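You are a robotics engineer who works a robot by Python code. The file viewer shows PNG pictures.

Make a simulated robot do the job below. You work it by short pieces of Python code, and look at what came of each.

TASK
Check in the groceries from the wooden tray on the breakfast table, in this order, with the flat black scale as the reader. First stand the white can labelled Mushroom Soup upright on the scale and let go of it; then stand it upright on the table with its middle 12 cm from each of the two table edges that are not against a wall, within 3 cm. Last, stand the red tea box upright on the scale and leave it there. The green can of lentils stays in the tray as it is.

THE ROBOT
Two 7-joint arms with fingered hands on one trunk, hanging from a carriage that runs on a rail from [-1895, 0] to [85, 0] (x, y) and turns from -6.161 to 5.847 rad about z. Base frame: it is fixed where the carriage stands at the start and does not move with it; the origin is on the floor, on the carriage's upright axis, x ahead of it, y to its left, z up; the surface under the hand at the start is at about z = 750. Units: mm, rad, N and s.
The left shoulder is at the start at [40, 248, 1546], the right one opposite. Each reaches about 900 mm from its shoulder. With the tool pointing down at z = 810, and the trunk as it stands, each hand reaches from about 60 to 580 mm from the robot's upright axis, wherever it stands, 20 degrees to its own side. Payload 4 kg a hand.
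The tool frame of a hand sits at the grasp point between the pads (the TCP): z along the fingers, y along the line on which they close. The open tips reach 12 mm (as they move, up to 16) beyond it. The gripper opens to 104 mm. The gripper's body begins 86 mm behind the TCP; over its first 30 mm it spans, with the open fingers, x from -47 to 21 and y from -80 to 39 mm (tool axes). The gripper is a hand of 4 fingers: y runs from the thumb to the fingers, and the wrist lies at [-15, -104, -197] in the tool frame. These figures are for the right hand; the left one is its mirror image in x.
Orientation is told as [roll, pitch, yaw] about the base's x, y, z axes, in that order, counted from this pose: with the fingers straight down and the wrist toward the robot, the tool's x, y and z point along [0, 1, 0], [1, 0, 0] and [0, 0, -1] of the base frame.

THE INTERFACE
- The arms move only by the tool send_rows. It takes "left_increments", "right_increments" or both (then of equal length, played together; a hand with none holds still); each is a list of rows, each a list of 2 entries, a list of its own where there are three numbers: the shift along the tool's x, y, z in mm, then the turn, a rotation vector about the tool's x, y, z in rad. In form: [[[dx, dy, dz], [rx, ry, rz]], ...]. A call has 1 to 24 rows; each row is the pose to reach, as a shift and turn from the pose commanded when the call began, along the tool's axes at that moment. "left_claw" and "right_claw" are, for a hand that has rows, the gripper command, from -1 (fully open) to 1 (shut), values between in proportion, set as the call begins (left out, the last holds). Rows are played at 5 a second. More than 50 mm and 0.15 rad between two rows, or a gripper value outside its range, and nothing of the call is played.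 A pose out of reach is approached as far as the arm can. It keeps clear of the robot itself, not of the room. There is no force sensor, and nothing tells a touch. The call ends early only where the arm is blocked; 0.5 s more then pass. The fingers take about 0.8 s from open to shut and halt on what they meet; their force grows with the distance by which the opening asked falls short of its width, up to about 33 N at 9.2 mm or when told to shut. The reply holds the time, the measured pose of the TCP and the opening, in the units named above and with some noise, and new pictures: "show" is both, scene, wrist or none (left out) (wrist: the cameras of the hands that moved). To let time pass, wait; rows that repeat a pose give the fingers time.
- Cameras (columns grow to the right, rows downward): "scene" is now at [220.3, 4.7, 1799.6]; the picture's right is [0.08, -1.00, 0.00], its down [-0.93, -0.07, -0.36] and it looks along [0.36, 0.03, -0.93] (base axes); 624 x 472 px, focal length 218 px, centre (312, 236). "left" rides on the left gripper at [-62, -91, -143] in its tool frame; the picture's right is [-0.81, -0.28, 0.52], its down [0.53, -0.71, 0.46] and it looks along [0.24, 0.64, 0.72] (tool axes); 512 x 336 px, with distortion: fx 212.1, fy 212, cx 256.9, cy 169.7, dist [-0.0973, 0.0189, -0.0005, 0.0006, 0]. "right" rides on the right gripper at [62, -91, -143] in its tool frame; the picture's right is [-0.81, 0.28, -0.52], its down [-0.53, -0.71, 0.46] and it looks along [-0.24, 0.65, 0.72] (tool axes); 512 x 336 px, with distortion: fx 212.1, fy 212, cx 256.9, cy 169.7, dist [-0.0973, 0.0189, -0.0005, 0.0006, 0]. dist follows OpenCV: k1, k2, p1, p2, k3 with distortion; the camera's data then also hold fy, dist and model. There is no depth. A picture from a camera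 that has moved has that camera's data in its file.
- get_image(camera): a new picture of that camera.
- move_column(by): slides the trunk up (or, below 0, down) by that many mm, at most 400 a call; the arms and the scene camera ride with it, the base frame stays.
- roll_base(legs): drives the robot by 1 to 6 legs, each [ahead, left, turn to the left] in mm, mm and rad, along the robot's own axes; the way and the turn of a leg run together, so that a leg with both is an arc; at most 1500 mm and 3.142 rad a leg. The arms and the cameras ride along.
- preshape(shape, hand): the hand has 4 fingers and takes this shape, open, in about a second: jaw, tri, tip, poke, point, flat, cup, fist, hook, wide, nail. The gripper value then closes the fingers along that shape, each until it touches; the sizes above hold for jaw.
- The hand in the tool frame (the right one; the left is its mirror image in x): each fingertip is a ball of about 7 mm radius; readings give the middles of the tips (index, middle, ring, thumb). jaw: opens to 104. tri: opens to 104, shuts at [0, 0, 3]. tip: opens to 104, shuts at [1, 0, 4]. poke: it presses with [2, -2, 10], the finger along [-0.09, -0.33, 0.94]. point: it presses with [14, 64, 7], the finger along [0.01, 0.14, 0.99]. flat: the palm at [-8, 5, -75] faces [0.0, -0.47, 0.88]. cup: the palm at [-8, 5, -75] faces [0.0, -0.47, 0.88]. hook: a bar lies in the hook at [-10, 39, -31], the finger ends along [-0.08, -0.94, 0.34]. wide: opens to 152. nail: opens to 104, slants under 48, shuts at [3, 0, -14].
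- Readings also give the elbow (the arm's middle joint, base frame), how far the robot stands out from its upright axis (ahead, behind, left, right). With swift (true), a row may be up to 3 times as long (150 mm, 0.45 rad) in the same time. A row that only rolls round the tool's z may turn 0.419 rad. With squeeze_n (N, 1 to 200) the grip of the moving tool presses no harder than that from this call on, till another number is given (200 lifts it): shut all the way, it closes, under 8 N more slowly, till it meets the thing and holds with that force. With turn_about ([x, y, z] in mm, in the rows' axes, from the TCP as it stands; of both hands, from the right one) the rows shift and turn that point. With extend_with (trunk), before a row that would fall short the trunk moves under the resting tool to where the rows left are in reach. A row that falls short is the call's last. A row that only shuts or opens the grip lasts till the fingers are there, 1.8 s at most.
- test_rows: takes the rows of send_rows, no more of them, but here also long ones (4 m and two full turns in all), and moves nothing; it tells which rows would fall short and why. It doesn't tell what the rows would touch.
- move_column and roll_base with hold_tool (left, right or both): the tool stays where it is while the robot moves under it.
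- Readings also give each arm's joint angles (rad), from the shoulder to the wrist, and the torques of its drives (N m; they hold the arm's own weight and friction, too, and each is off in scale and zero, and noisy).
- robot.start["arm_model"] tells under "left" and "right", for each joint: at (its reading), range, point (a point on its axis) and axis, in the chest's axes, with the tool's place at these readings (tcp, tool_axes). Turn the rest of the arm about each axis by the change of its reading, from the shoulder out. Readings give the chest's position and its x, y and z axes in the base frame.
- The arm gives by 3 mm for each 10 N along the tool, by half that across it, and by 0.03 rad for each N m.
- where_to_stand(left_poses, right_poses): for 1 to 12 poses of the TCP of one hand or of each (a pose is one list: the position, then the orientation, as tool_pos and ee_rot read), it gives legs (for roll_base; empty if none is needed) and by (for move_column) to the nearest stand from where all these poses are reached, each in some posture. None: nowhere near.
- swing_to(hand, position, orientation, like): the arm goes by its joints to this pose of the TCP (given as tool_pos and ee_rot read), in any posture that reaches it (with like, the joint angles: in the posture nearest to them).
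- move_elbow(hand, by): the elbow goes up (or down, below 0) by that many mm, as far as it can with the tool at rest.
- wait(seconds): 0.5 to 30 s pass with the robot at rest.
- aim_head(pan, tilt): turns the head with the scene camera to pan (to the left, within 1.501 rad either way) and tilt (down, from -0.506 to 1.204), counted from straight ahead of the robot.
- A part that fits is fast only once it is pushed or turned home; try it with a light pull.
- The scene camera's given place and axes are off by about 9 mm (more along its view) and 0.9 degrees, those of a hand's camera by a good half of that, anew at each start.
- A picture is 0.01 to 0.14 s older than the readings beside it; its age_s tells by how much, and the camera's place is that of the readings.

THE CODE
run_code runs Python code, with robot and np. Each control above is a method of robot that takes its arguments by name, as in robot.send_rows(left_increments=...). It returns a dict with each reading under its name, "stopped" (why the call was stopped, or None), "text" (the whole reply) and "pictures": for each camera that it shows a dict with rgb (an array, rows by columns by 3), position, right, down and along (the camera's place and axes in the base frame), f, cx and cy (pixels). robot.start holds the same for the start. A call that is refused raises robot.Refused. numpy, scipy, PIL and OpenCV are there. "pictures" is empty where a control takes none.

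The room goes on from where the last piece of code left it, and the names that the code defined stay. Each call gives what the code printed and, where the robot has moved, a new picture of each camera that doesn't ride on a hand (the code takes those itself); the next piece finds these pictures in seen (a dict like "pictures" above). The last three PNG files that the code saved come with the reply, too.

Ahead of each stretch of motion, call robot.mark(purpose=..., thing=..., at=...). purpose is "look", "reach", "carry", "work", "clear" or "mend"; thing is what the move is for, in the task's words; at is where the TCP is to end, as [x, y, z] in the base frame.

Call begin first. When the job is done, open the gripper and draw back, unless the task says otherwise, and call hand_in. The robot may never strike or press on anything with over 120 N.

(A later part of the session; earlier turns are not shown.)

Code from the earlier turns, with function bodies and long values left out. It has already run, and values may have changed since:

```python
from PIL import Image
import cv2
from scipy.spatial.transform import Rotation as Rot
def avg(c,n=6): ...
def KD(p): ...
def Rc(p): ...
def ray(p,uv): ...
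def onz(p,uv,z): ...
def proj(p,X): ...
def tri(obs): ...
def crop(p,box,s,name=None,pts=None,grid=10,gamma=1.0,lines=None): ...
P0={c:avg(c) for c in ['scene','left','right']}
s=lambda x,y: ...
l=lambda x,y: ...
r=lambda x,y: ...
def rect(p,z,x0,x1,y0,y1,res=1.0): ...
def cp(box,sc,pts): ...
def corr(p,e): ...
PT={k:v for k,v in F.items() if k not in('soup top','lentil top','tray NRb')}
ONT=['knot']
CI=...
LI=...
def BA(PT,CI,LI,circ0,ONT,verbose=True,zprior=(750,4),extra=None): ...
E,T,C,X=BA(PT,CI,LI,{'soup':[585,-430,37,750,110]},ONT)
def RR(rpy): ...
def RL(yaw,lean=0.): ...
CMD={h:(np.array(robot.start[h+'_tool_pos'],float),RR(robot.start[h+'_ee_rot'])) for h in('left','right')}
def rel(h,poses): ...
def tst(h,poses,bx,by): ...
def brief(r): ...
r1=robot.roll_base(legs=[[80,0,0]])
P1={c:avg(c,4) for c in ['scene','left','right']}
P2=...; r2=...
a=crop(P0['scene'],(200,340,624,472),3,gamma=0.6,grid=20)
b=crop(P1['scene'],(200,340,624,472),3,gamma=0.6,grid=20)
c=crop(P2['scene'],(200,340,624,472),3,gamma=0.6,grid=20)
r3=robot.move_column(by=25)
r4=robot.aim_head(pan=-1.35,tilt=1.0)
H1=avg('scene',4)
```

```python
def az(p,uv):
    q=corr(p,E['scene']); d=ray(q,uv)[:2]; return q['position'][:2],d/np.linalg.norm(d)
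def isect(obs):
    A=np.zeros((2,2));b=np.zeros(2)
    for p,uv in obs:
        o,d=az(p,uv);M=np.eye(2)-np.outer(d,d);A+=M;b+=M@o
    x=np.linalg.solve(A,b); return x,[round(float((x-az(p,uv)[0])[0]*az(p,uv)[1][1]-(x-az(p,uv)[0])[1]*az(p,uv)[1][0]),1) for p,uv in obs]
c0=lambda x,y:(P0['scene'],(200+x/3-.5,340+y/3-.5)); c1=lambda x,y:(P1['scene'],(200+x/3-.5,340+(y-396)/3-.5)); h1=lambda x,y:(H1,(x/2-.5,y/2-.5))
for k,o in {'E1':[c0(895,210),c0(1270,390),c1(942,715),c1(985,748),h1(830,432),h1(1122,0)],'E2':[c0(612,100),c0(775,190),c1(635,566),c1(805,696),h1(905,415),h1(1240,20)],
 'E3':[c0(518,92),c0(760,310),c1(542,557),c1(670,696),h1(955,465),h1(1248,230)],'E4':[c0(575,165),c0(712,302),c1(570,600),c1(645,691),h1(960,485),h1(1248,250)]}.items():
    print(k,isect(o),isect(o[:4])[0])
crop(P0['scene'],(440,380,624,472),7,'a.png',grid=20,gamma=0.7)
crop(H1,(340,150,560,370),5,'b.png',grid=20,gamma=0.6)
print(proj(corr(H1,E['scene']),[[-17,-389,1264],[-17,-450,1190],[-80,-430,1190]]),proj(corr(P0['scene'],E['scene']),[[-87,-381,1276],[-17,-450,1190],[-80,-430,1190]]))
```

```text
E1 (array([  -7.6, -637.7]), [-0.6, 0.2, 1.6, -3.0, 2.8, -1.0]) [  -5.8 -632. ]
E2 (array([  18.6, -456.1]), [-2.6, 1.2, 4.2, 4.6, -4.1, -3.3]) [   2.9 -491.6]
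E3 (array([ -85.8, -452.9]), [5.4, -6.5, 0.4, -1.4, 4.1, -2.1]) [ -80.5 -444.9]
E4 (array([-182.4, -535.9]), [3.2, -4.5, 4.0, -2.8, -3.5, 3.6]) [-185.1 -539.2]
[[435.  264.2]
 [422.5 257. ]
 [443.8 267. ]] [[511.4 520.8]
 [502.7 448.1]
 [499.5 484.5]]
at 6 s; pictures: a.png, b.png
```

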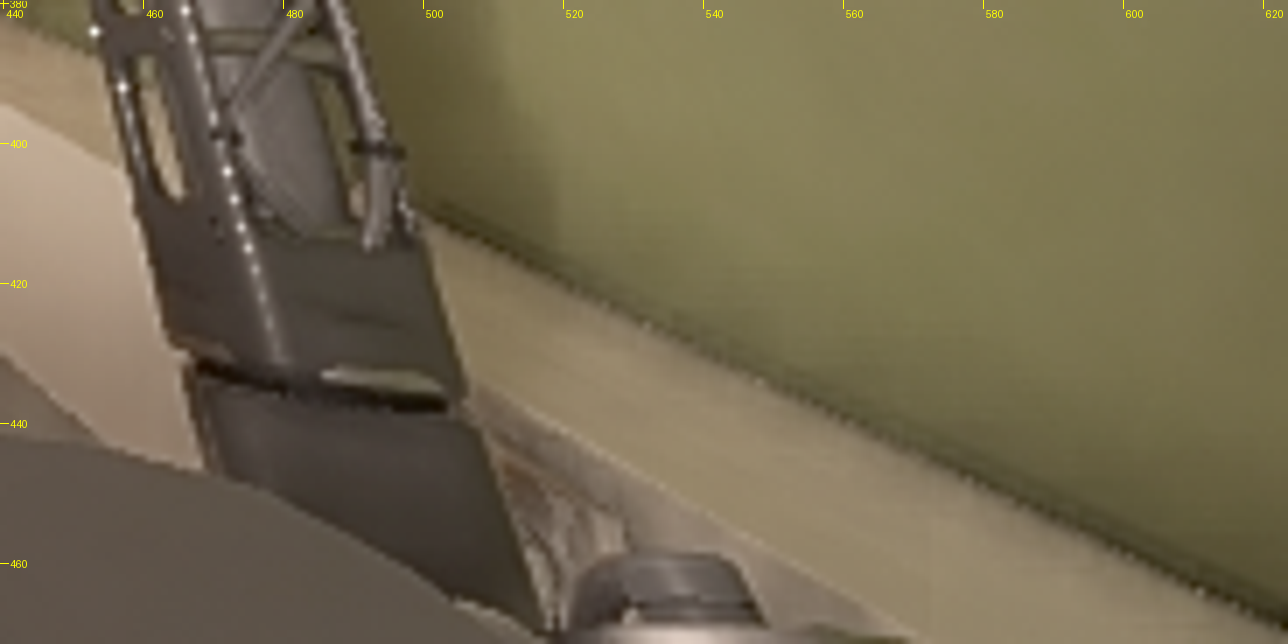

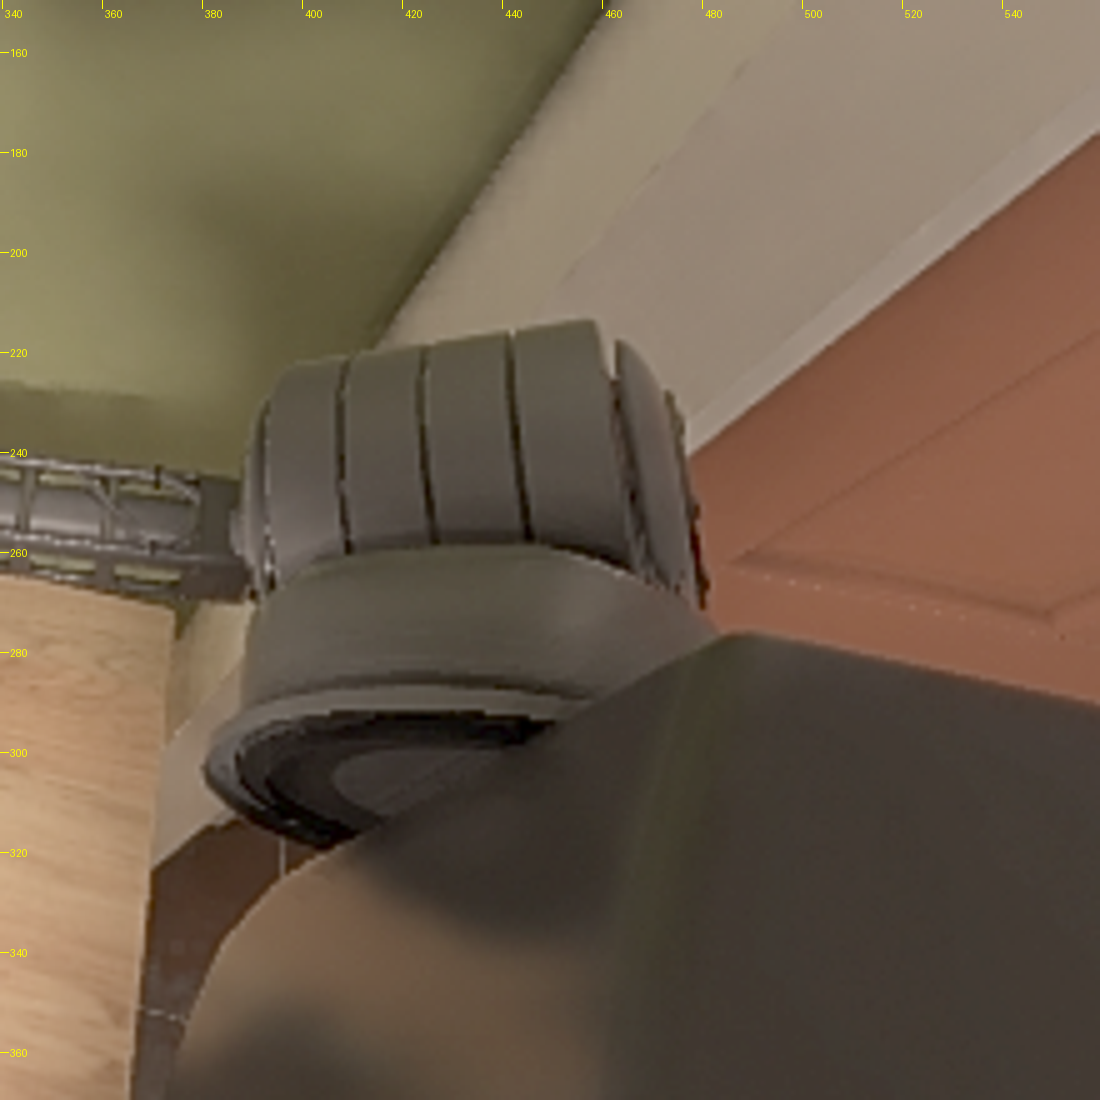

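```python
def recty(p,y,x0,x1,z0,z1,res=0.5):
    xs=np.arange(x1,x0,-res); zs=np.arange(z1,z0,-res); Z,Xx=np.meshgrid(zs,xs,indexing='ij')
    W=np.stack([Xx,np.full_like(Z,y),Z],-1).reshape(-1,3); uv=proj(p,W)
    return cv2.remap(p['rgb'],uv[:,0].reshape(Z.shape).astype(np.float32),uv[:,1].reshape(Z.shape).astype(np.float32),cv2.INTER_CUBIC)
a=np.hstack([recty(corr(p,E['scene']),-458,-120,60,950,1400) for p in (P0['scene'],P1['scene'],P2['scene'],H1)])
Image.fromarray((255*(a/255.)**0.65).astype(np.uint8)).save('a.png')
AM=robot.start['arm_model']
def fk(h,q,chest):
    m=AM[h]; Rm=np.eye(3); t=np.zeros(3); pts=[]
    for i in range(7):
        a=np.array(m['axis'][i]); a/=np.linalg.norm(a); p=np.array(m['point'][i]); pts.append(Rm@p+t+chest)
        Ri=Rot.from_rotvec(a*(q[i]-m['at'][i])).as_matrix(); t=Rm@(p-Ri@p)+t; Rm=Rm@Ri
    return Rm@np.array(m['tcp'])+t+chest,Rm@np.array(m['tool_axes']).T,np.array(pts)
print(fk('right',r3['right_joint angles'],np.array(r3['chest position'])))
def ik(h,p,Q,q0,chest):
    q=np.array(q0,float); lo,hi=np.array(AM[h]['range']).T
    for it in range(30):
        def e(q):
            a,B,_=fk(h,q,chest); return np.r_[(p-a)/300,Rot.from_matrix(Q@B.T).as_rotvec()]
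        e0=e(q)
        if np.abs(e0).max()<1e-4: break
        J=np.array([(e0-e(q+1e-5*np.eye(7)[i]))/1e-5 for i in range(7)]).T
        q=np.clip(q+J.T@np.linalg.solve(J@J.T+1e-4*np.eye(6),e0),lo,hi)
    return q,np.abs(e0).max()
def sim(h,wps,q,chest):
    p,Q,_=fk(h,q,chest)
    for p1,Q1 in wps:
        p1=np.array(p1,float); rv=Rot.from_matrix(Q1@Q.T).as_rotvec()
        for u in np.linspace(0,1,9)[1:]: q,e=ik(h,p+(p1-p)*u,Rot.from_rotvec(rv*u).as_matrix()@Q,q,chest)
        p,Q=p1,Q1; print(p1,'elbow',fk(h,q,chest)[2][3],'q',q.round(2).tolist(),'err',round(e,4))
    return q
for yaw in (0,-0.4,-0.8):
    print('yaw',yaw); sim('right',[([581,-420,905],RL(0)),([581,-420,832],RL(0)),([335,-230,860],RL(yaw/2)),([157,-60,835],RL(yaw)),([157,-60,920],RL(yaw))],r3['right_joint angles'],np.array([80,0,1526.]))
print(robot.test_rows(right_increments=[[[0,50,50],[0,0,0]]])['text'])
```

```text
(array([ 434.2, -373.2, 1002.5]), array([[ 0.,  1., -0.],
       [ 1., -0., -0.],
       [-0., -0., -1.]]), array([[ 120. , -176.5, 1526. ],
       [ 120. , -248.3, 1526. ],
       [  71. , -289.4, 1452.6],
       [ -16.7, -390. , 1266.3],
       [  92.5, -398.4, 1226.3],
       [ 329.8, -387.4, 1199.9],
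       [ 362.9, -387.6, 1155.9]]))
yaw 0
[ 581. -420.  905.] elbow [ 152.6 -391.6 1235.1] q [0.01, 0.46, -0.07, 1.25, 0.58, -0.62, -0.15] err 0.0
[ 581. -420.  832.] elbow [ 196.6 -373.8 1235.1] q [0.16, 0.41, -0.17, 0.87, 0.77, -0.4, -0.37] err 0.0
[ 335. -230.  860.] elbow [ -61.5 -245.8 1255.3] q [-0.69, -0.01, -0.0, 1.75, -0.01, -0.42, 0.0] err 0.0
[157. -60. 835.] elbow [-115.9 -121.  1340.6] q [-1.01, -0.4, -0.02, 1.55, -0.21, 0.1, -0.26] err 0.0893
[157. -60. 920.] elbow [-138.7 -116.8 1377.7] q [-1.15, -0.4, -0.17, 1.89, 0.05, -0.01, -0.58] err 0.1898
yaw -0.4
[ 581. -420.  905.] elbow [ 152.6 -391.6 1235.1] q [0.01, 0.46, -0.07, 1.25, 0.58, -0.62, -0.15] err 0.0
[ 581. -420.  832.] elbow [ 196.6 -373.8 1235.1] q [0.16, 0.41, -0.17, 0.87, 0.77, -0.4, -0.37] err 0.0
[ 335. -230.  860.] elbow [ -57.4 -188.  1259.3] q [-0.68, -0.2, 0.09, 1.75, -0.21, -0.4, 0.14] err 0.0
[157. -60. 835.] elbow [-111.5 -136.5 1325.7] q [-0.95, -0.33, -0.25, 1.47, -1.89, -0.51, 1.9] err 0.0
[157. -60. 920.] elbow [-151.1 -149.9 1374.3] q [-1.15, -0.27, -0.4, 1.81, -1.66, -0.56, 1.62] err 0.0246
yaw -0.8
[ 581. -420.  905.] elbow [ 152.6 -391.6 1235.1] q [0.01, 0.46, -0.07, 1.25, 0.58, -0.62, -0.15] err 0.0
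[ 581. -420.  832.] elbow [ 196.6 -373.8 1235.1] q [0.16, 0.41, -0.17, 0.87, 0.77, -0.4, -0.37] err 0.0
[ 335. -230.  860.] elbow [ -41.4 -132.5 1267.6] q [-0.66, -0.38, 0.19, 1.74, -0.41, -0.38, 0.29] err 0.0
[157. -60. 835.] elbow [ -93.5 -114.  1319.6] q [-0.9, -0.4, -0.27, 1.4, -1.77, -0.77, 2.08] err 0.0001
[157. -60. 920.] elbow [-135.3 -110.5 1377.5] q [-1.14, -0.4, -0.4, 1.74, -1.7, -0.78, 1.88] err 0.0001
every row is in reach
right fingertips at the last pose, as now bent (base frame): [[542.0, -368.0, 950.0], [543.0, -385.0, 949.0], [544.0, -402.0, 953.0], [425.0, -374.0, 951.0]]
at 6 s; pictures: scene, a.png
```

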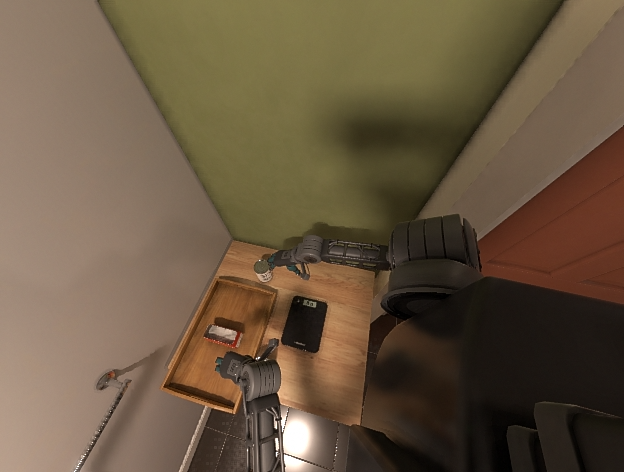

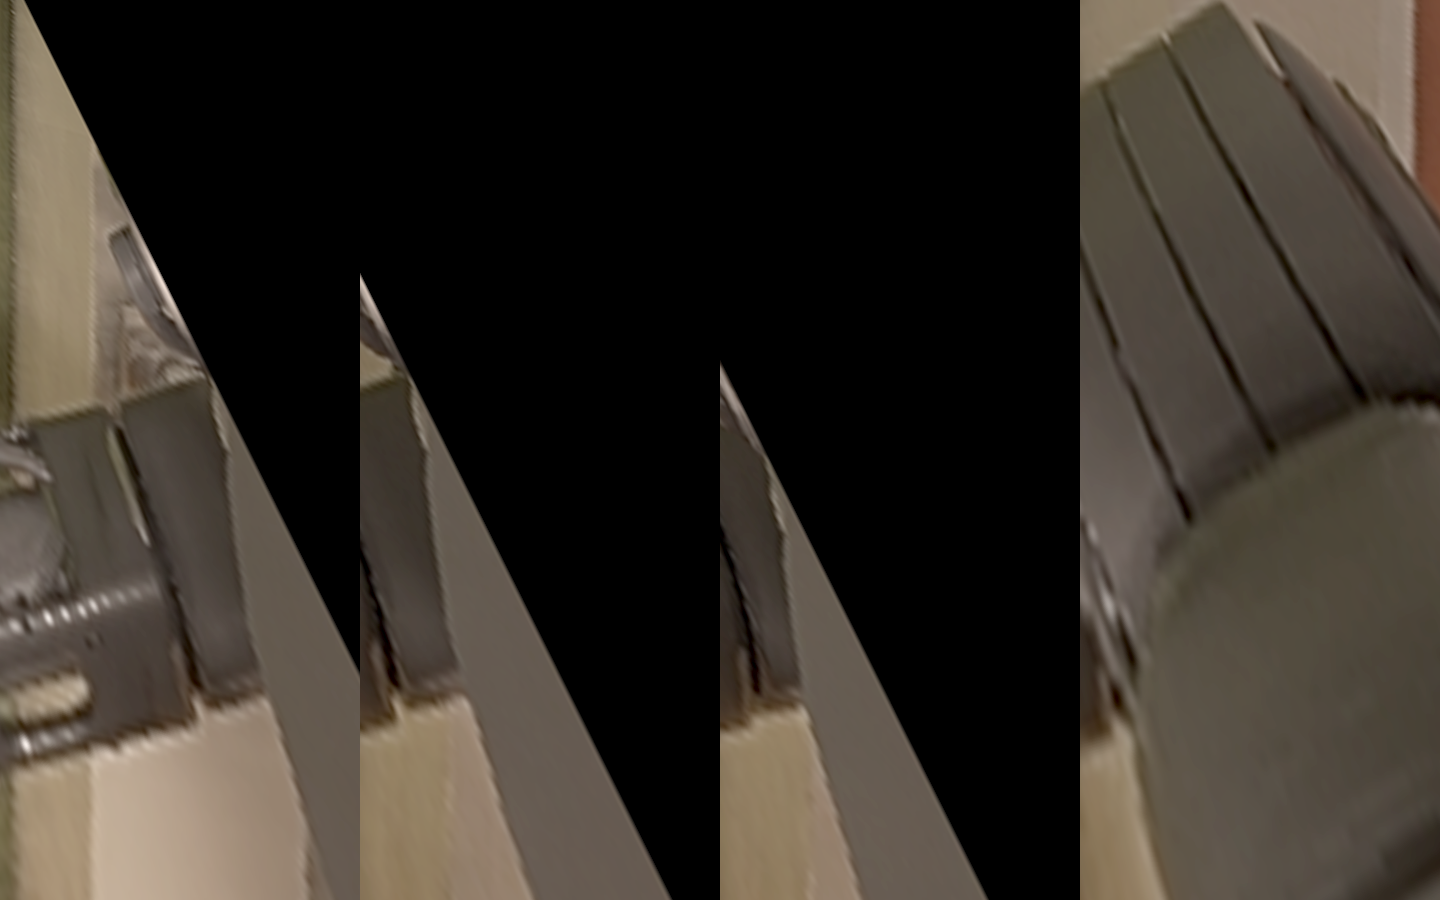

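```python
robot.mark(purpose='mend',thing='right elbow, clear of the door post',at=[435,-374,1002])
r5=robot.move_elbow(hand='right',by=-35); brief(r5); print(r5['right_joint torques'])
def sync(r,hs=('left','right')):
    for h in hs: CMD[h]=(np.array(r[h+'_tool_pos'],float),RR(r[h+'_ee_rot']))
sync(r5)
from scipy.interpolate import CubicSpline,PchipInterpolator
from scipy.spatial.transform import Slerp
def path(h,wps,step=38.,rstep=0.12,n=None,rad=30.,ease=(2,2)):
    # polyline with rounded corners, eased speed; wps: list of (pos,R)
    ps=[CMD[h][0]]+[np.array(p,float) for p,_ in wps]; Qs=[CMD[h][1]]+[Q for _,Q in wps]
    seg=[max(np.linalg.norm(ps[i+1]-ps[i]),Rot.from_matrix(Qs[i+1]@Qs[i].T).magnitude()*step/rstep,1e-3) for i in range(len(wps))]
    sk=np.r_[0,np.cumsum(seg)]; Lt=sk[-1]; sl=Slerp(sk,Rot.from_matrix(np.array(Qs))); ps=np.array(ps)
    def pos(sv):
        w=min(rad,sv,Lt-sv); ss=sv+np.linspace(-w,w,21)
        return np.array([np.interp(ss,sk,ps[:,k]).mean() for k in range(3)])
    def prof(n): return np.array([min(1,(i+1)/(ease[0]+1),(n-i)/(ease[1]+1)) for i in range(n)])
    if n is None:
        n=1
        while Lt/prof(n).sum()*prof(n).max()>step: n+=1
    u=np.cumsum(prof(n)); u=np.clip(u/u[-1]*Lt,0,Lt)
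    return [(pos(v),sl(v).as_matrix()) for v in u]
LAST={}
def go(claw={},show=None,**kw):
    poses={h:kw.pop(h) for h in('left','right') if h in kw}; n=max(len(v) for v in poses.values()); a={}
    for h,v in poses.items():
        v=list(v)+[v[-1]]*(n-len(v)); a[h+'_increments']=rel(h,v)
        if h in claw: a[h+'_claw']=claw[h]
    if show: a['show']=show
    r=robot.send_rows(**a,**kw); LAST['r']=r
    if r['stopped'] is None and 'short' not in r['text']:
        for h,v in poses.items(): CMD[h]=(np.array(v[-1][0],float),v[-1][1])
    else: print(r['text']); sync(r,poses)
    brief(r); return r
def snap(cs,n=4):
    P={c:avg(c,n) for c in cs}
    for c in P: P[c]['cam']=c
    return P
```

```text
stopped None t 6.9
left [466.8, -41.1, 1011.5] [0.0, 0.0, 0.0] open 103.7 elbow [212.5, 292.1, 1218.1] q [0.253, 0.225, -1.155, 1.726, -0.276, -1.37, 1.206]
right [434.8, -374.4, 1002.3] [-0.004, 0.002, -0.001] open 103.6 elbow [-12.8, -311.4, 1235.7] q [-0.52, 0.168, 0.304, 2.014, 0.433, -0.918, -0.246]
[79.3, -0.1, -0.003] [80.9, 0.7, 1529.1] [463.0, 160.0, 360.0, 435.0]
[1.46, 4.55, 2.23, 7.44, 0.07, 0.69, 0.08]
at 7 s; pictures: scene
```

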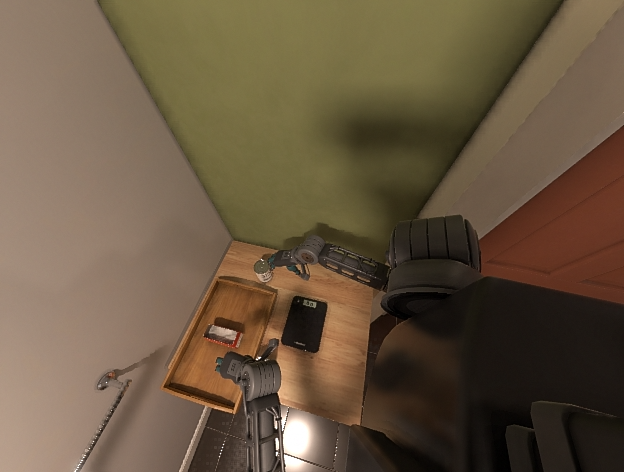

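```python
robot.mark(purpose='reach',thing='white can labelled Mushroom Soup',at=[581,-420,832])
pp=path('right',[([575,-419,935],RL(0)),([581,-420,895],RL(0))])
t=robot.test_rows(right_increments=rel('right',pp+[([581,-420,830],RL(0))]))['text']; print(len(pp),t)
if 'every row' in t:
    r6=go(right=pp,claw={'right':-1}); print(r6['right_joint torques'])
    P3=snap(['right','scene','left'])
    def circ(cx,cy,rad,z,n=36): return [[cx+rad*np.cos(a),cy+rad*np.sin(a),z] for a in np.linspace(0,2*np.pi,n,endpoint=False)]
    q=corr(P3['right'],E['right']); cx,cy,rad,zb,h=C['soup']
    crop(P3['right'],(130,110,370,336),5,'r.png',pts=proj(q,circ(cx,cy,rad,zb)+circ(cx,cy,rad,zb+h)+[r6['right_tool_pos']+RR(r6['right_ee_rot'])@np.array(f) for f in r6['right_fingertips']]),gamma=0.8)
    crop(P3['right'],(0,0,512,336),3,'r2.png',grid=20)
```

```text
8 every row is in reach
right fingertips at the last pose, as now bent (base frame): [[639.0, -414.0, 828.0], [640.0, -431.0, 827.0], [640.0, -448.0, 831.0], [522.0, -420.0, 829.0]]
stopped None t 8.9
left [466.9, -40.8, 1011.4] [0.0, 0.0, 0.0] open 103.7 elbow [212.5, 290.8, 1217.1] q [0.253, 0.225, -1.155, 1.724, -0.276, -1.368, 1.208]
right [581.0, -419.3, 893.9] [-0.004, 0.002, -0.001] open 103.6 elbow [160.2, -353.2, 1223.0] q [0.026, 0.312, 0.115, 1.196, 0.538, -0.654, -0.358]
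[79.3, -0.1, -0.003] [80.9, 0.8, 1529.5] [576.0, 94.0, 360.0, 485.0]
[8.31, 6.67, 2.75, 7.04, 0.15, 0.78, 0.04]
at 9 s; pictures: scene, r.png, r2.png
```

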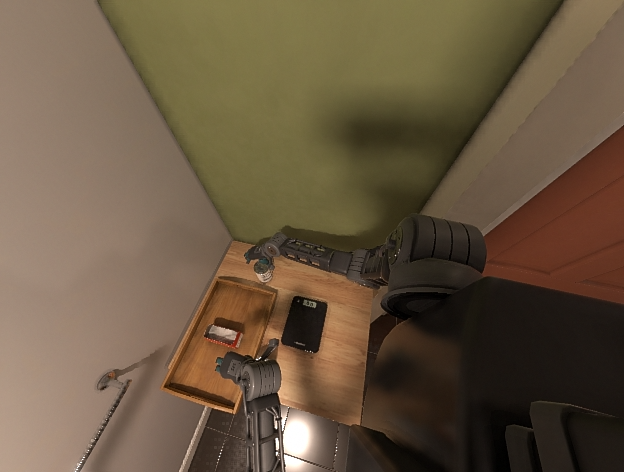

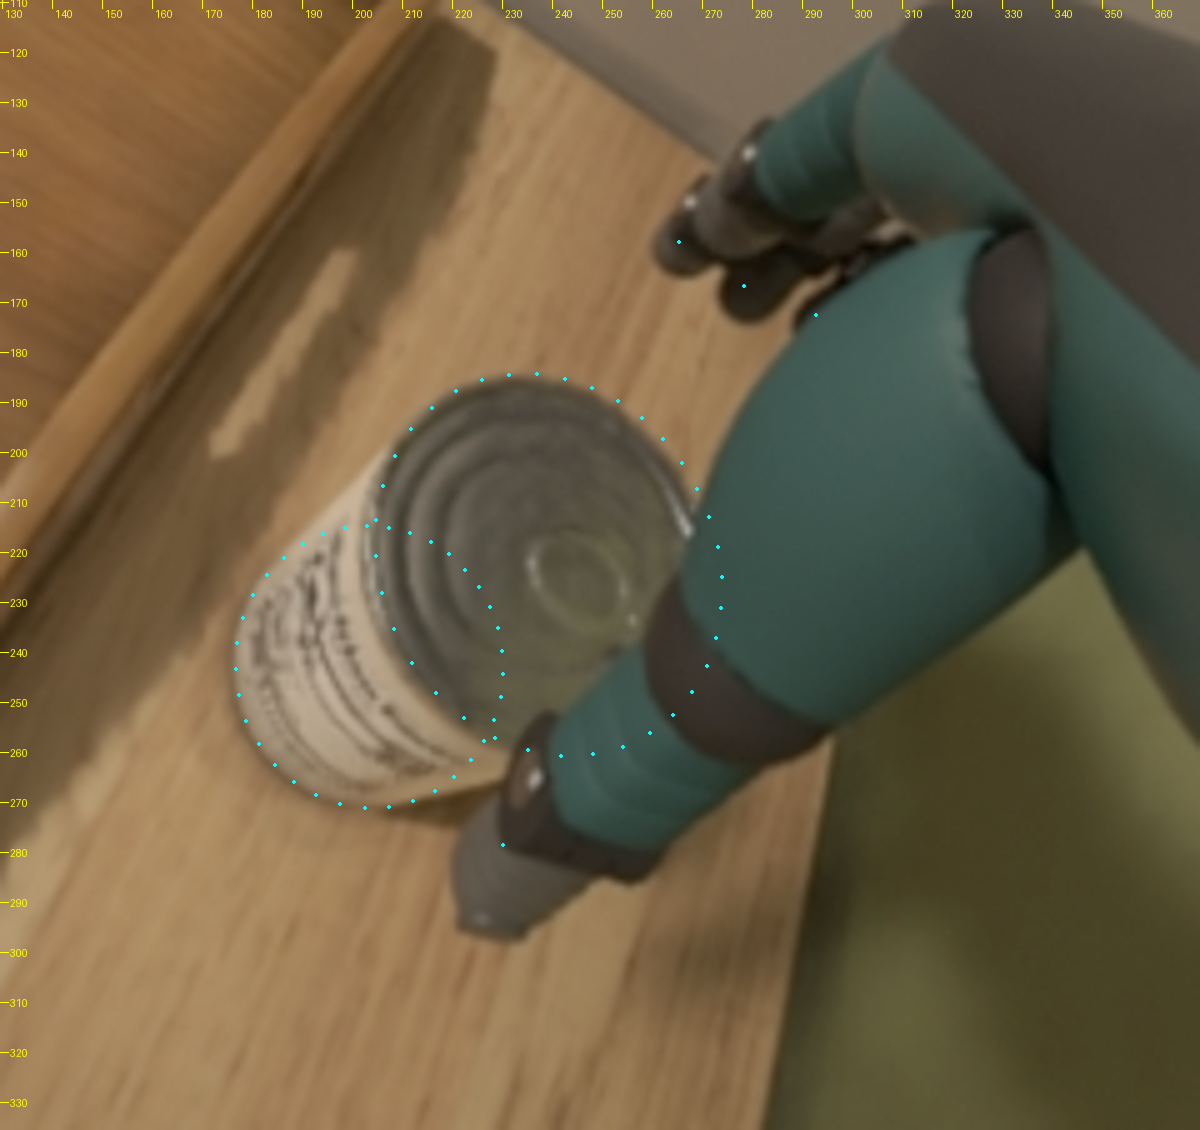

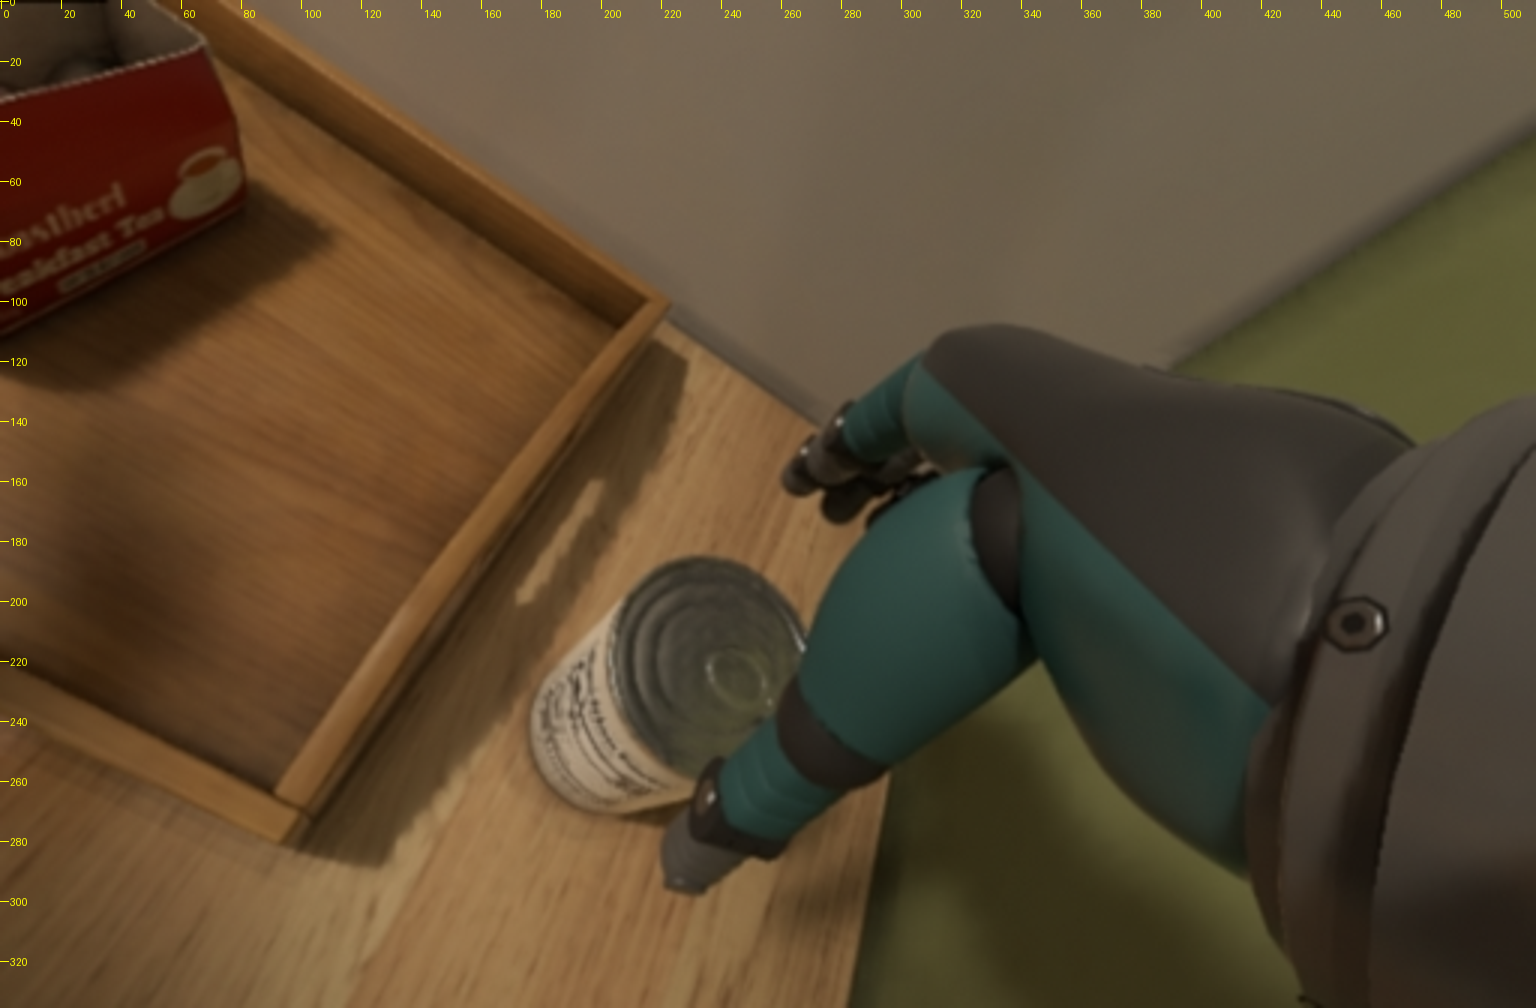

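```python
l2=lambda x,y:(P2['left'],(x/3-.5,y/3-.5)); r2_=lambda x,y:(P2['right'],(x/3-.5,y/3-.5)); r3_=lambda x,y:(P3['right'],(x/3-.5,y/3-.5))
for k,o in {'box FL':[l2(838,367),r2_(408,109)],'box FR':[l2(901,321),r2_(473,155),r3_(207,41)],'box NR':[l2(1003,448),r2_(337,238)],'box NL':[l2(920,500),r2_(254,187)],
 'box bNL':[l2(960,567)],'box bNR':[l2(1042,515),r2_(336,347)],'tray FR':[l2(1106,141),r2_(738,316),r3_(670,302)],'r':[l2(1397,922)],'T':[r2_(433,818)]}.items(): PT[k]=PT[k]+o
PT['disp1']=[r(643,944),r2_(380,862),s(591,623)]; PT['disp2']=[r(699,972),r2_(430,884),s(625,624)]
PT['tray inner']=[r(833,650),r2_(559,592),r3_(275,792),l(807,376),l2(1500,373)]
CI+=[('soup','top',P3['right'],cp((130,110),5,[(367,520),(385,455),(430,405),(480,380),(530,375),(590,392),(650,440),(690,505),(372,610),(405,680),(460,735)])),
('soup','bot',P3['right'],cp((130,110),5,[(232,660),(243,720),(272,765),(320,800),(370,812),(410,806)]))]
LI[1][1].extend([r3_(889,775),r3_(848,1005),r2_(865,795),r2_(826,1005)]); LI[2][1].extend([r3_(690,325),r3_(815,422),r2_(760,348),r2_(838,402),l2(1140,137),l2(1340,5)]); LI[0][1].extend([l2(866,915),l2(897,1005),h1(722,850),h1(565,810)]); LI[3][1].extend([h1(722,850),h1(750,545),h1(738,680)])
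Lt=dict(P3['right']); Rm=RR(r6['right_ee_rot']); tips=[np.array(r6['right_tool_pos'])+Rm@np.array(f) for f in r6['right_fingertips']]
def extra(E,T,C,X):
    q=corr(P3['right'],E['right']); u=proj(q,tips[:2]); return ((u-np.array(cp((130,110),5,[(685,245),(750,290)])))/1.5).ravel()
E,T,C,X=BA(PT,CI,LI,{'soup':[581,-424,37,752,108]},ONT,extra=extra)
```

```text
rms 0.8652815606756976
scene [ -1.2   2.1 -19.1] [-0.43, -0.19, -1.04]
left [-0.5  3.6 11.3] [-0.06, -0.1, 0.03]
right [0.  0.  1.2] [-0.24, -0.22, 0.04]
table z,near,far,left,right [ 750.5   34.9  833.5   59.  -580.2] yaw 0.0033 sd [2.7 3.2 3.8 3.1 3.6]
soup [ 581.1 -422.4   38.   750.5  107.2] [2.2 1.5 0.5 2.7 1.1]
box FL [706.2 -82.1 840.4] [3.8 1.8 3.7]
box FR [ 707.2 -130.7  839.2] [2.7 1.7 2.7]
box NR [ 581.3 -131.6  839.5] [3.1 1.6 3.5]
box NL [581.7 -83.3 839.9] [3.  1.8 3.3]
box bNR [ 578.7 -135.5  761.5] [3.  1.6 3.7]
box bNL [580.1 -77.7 756.1] [3.5 1.9 4.6]
tray NR [ 495.4 -337.8  789.6] [3.8 3.7 8.2]
tray FR [ 797.4 -334.9  793.4] [3.8 1.7 3.5]
H [ 305.6 -155.4  765.3] [2.4 1.8 4.2]
r [ 344.1 -155.6  764.8] [2.4 1.7 3.6]
T [ 380.6 -331.9  764.6] [2.6 1.7 6.8]
knot [ 264.2 -117.8  750.5] [2.6 1.9 2.7]
disp1 [ 355.5 -321.2  761.6] [2.4 1.7 6.4]
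disp2 [ 355.5 -345.6  763.6] [2.4 1.8 6.6]
tray inner [ 498.9 -328.   800.4] [2.3 1.4 2.7]
at 9 s; pictures: none, as the robot has not moved
```

```python
G=np.array([581,-418.5,828.])
robot.mark(purpose='reach',thing='white can labelled Mushroom Soup',at=G.tolist())
r7=go(right=path('right',[(G,RL(0))],step=24,ease=(1,2)))
if r7['stopped'] is None:
    r8=go(right=[CMD['right']],claw={'right':1},squeeze_n=28); print(r8['right_fingertips'],r8['right_joint torques'])
P4=snap(['right','left','scene'],3)
crop(P4['right'],(0,0,512,336),3,'r.png',grid=20,gamma=0.8)
```

```text
stopped None t 10.2
left [467.0, -40.9, 1011.5] [0.0, 0.0, 0.0] open 103.7 elbow [212.5, 290.8, 1217.1] q [0.253, 0.225, -1.155, 1.724, -0.278, -1.368, 1.208]
right [581.3, -418.1, 830.2] [-0.004, 0.0, -0.001] open 103.6 elbow [202.7, -348.9, 1229.3] q [0.162, 0.305, 0.037, 0.838, 0.712, -0.442, -0.553]
[79.3, -0.1, -0.003] [81.0, 0.8, 1529.5] [577.0, 94.0, 360.0, 488.0]
stopped None t 12.3
left [466.8, -40.8, 1011.4] [0.0, 0.0, 0.0] open 103.7 elbow [212.5, 290.8, 1217.1] q [0.253, 0.225, -1.155, 1.724, -0.276, -1.368, 1.208]
right [580.5, -418.7, 829.1] [-0.004, 0.002, -0.001] open 63.2 elbow [201.3, -348.2, 1226.4] q [0.159, 0.304, 0.038, 0.841, 0.709, -0.443, -0.55]
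[79.3, -0.1, -0.003] [80.9, 0.8, 1529.6] [572.0, 94.0, 360.0, 487.0]
[[7.4, 42.2, 3.9], [-10.8, 42.6, 4.3], [-27.6, 36.8, 0.0], [0.1, -40.1, 3.8]] [9.98, 7.71, 2.21, 5.57, 0.07, 0.72, 0.04]
at 12 s; pictures: scene, r.png
```

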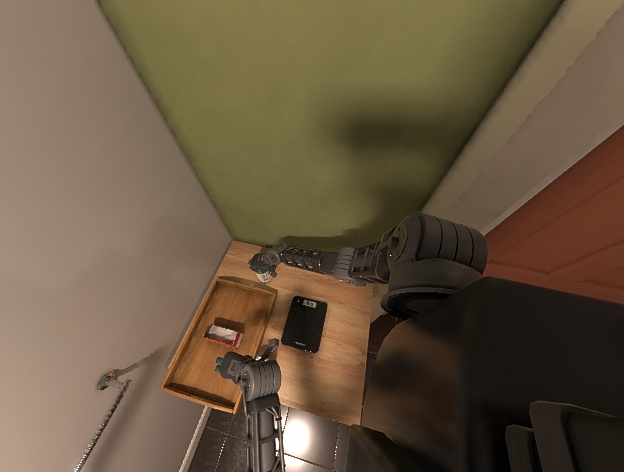

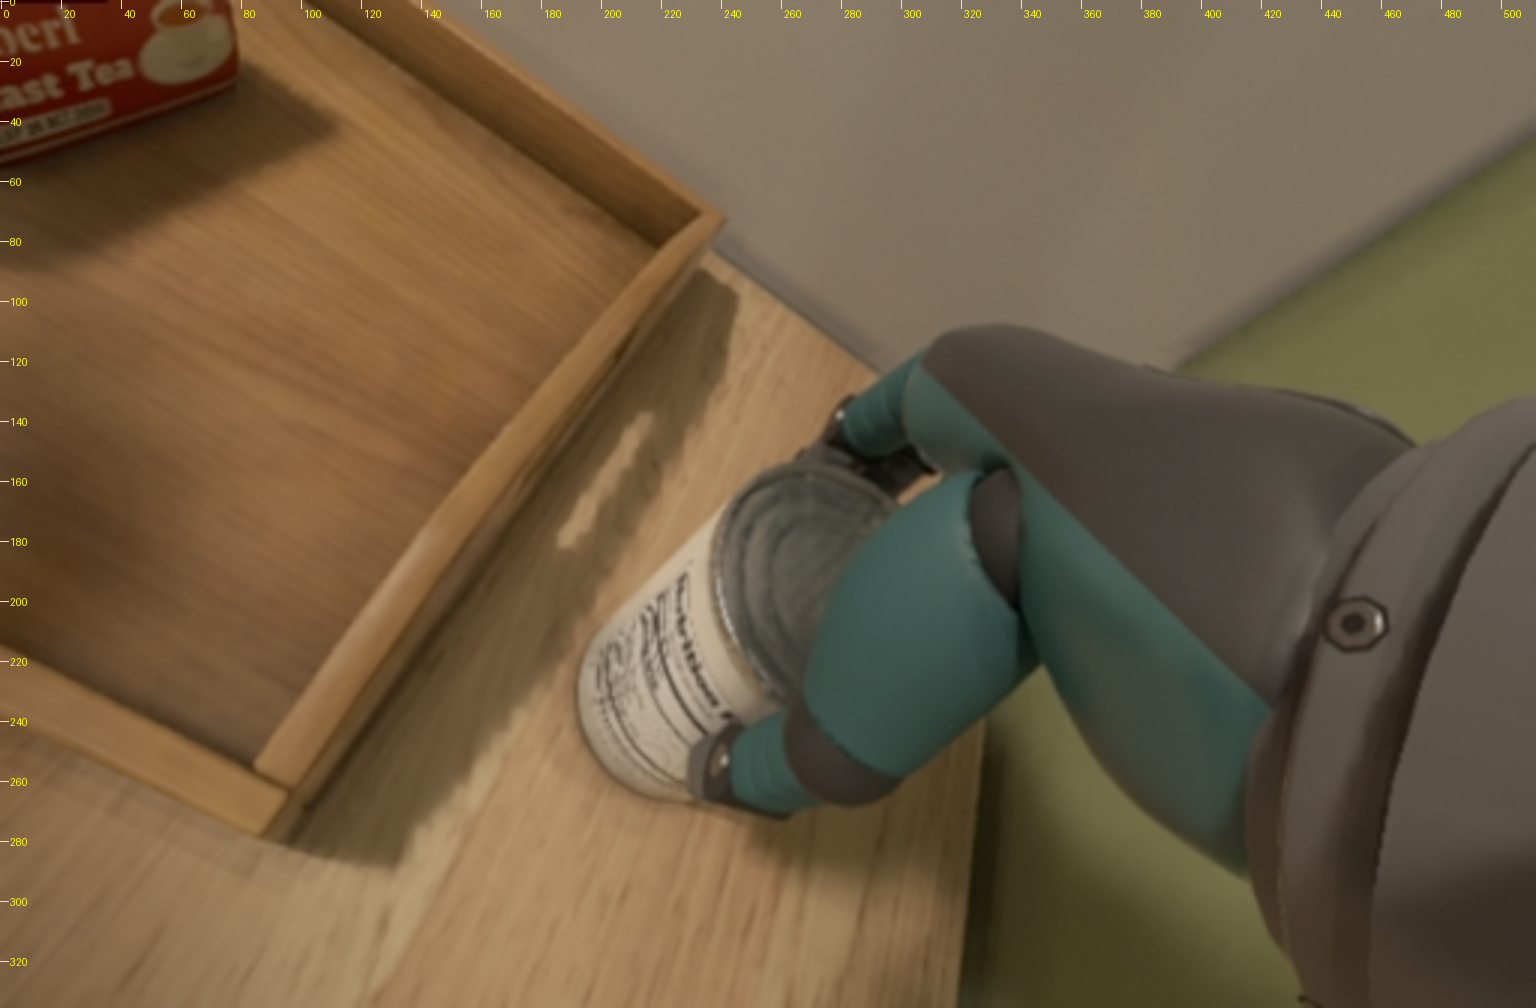

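```python
ch=np.array([81,0.8,1529.5])
print('check of model on last reach'); sim('right',[([575,-419,935],RL(0)),([581,-420,895],RL(0)),(G,RL(0))],r5['right_joint angles'],ch)
wps=[([578,-417,912],RL(0)),([430,-305,905],RL(0)),([340,-233,885],RL(0)),([338,-231,858],RL(0))]
print('carry'); qe=sim('right',wps,r8['right_joint angles'],ch)
pp=path('right',wps,step=36,rad=28)
t=robot.test_rows(right_increments=rel('right',pp))['text']; print(len(pp),t); print(np.array([p for p,_ in pp]))
if 'every row' in t and fk('right',qe,ch)[2][3][1]>-330:
    robot.mark(purpose='carry',thing='white can labelled Mushroom Soup, onto the scale',at=[338,-231,842])
    r9=go(right=pp); print(r9['right_fingertips'],r9['right_joint torques'])
    P5=snap(['right','left','scene'],3)
    crop(P5['right'],(0,0,512,336),3,'r.png',grid=20,gamma=0.8); crop(P5['left'],(0,0,512,336),3,'l.png',grid=20,gamma=0.8)
```

```text
check of model on last reach
[ 575. -419.  935.] elbow [ 141.  -341.8 1218.2] q [-0.03, 0.28, 0.2, 1.38, 0.49, -0.79, -0.35] err 0.0
[ 581. -420.  895.] elbow [ 161.6 -339.8 1219.6] q [0.03, 0.27, 0.17, 1.19, 0.53, -0.67, -0.42] err 0.0
[ 581.  -418.5  828. ] elbow [ 203.6 -338.1 1227.6] q [0.17, 0.27, 0.11, 0.82, 0.71, -0.46, -0.63] err 0.0
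carry
[ 578. -417.  912.] elbow [ 148.8 -353.3 1222.5] q [-0.01, 0.32, 0.12, 1.28, 0.52, -0.7, -0.32] err 0.0
[ 430. -305.  905.] elbow [  -1.2 -278.8 1229. ] q [-0.48, 0.08, 0.13, 1.76, 0.25, -0.65, -0.18] err 0.0
[ 340. -233.  885.] elbow [ -65.7 -220.3 1263.8] q [-0.71, -0.09, 0.06, 1.83, 0.1, -0.48, -0.19] err 0.0
[ 338. -231.  858.] elbow [ -55.3 -222.  1256.6] q [-0.67, -0.08, 0.06, 1.72, 0.1, -0.41, -0.19] err 0.0
14 every row is in reach
right fingertips at the last pose, as now bent (base frame): [[380.0, -224.0, 854.0], [381.0, -242.0, 854.0], [375.0, -259.0, 858.0], [298.0, -230.0, 855.0]]
[[ 580.6 -418.3  839.5]
 [ 579.8 -417.9  862.5]
 [ 577.2 -416.2  895.1]
 [ 561.9 -404.8  910.4]
 [ 535.  -384.5  910. ]
 [ 507.6 -363.7  908.7]
 [ 480.1 -342.9  907.4]
 [ 452.6 -322.1  906.1]
 [ 425.4 -301.2  903.3]
 [ 398.7 -280.   898.1]
 [ 372.2 -258.8  892.2]
 [ 348.5 -239.8  882.9]
 [ 338.8 -231.8  869.4]
 [ 338.  -231.   858. ]]
stopped None t 15.5
left [466.8, -40.8, 1011.4] [0.0, 0.0, 0.0] open 103.7 elbow [212.5, 290.8, 1217.1] q [0.253, 0.223, -1.155, 1.724, -0.276, -1.368, 1.208]
right [337.1, -229.6, 859.1] [-0.004, 0.0, -0.001] open 0.0 elbow [-50.1, -309.5, 1256.9] q [-0.653, 0.206, -0.176, 1.726, -0.281, -0.44, 0.497]
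[79.3, -0.1, -0.003] [80.9, 0.8, 1529.6] [463.0, 206.0, 360.0, 372.0]
[[7.3, 2.9, 4.0], [-11.4, 5.0, 3.3], [-27.1, 2.2, 0.1], [-2.0, 3.0, 0.0]] [-1.79, 1.71, 0.83, 6.5, -0.01, 0.55, -0.01]
at 18 s; pictures: scene, r.png, l.png
```

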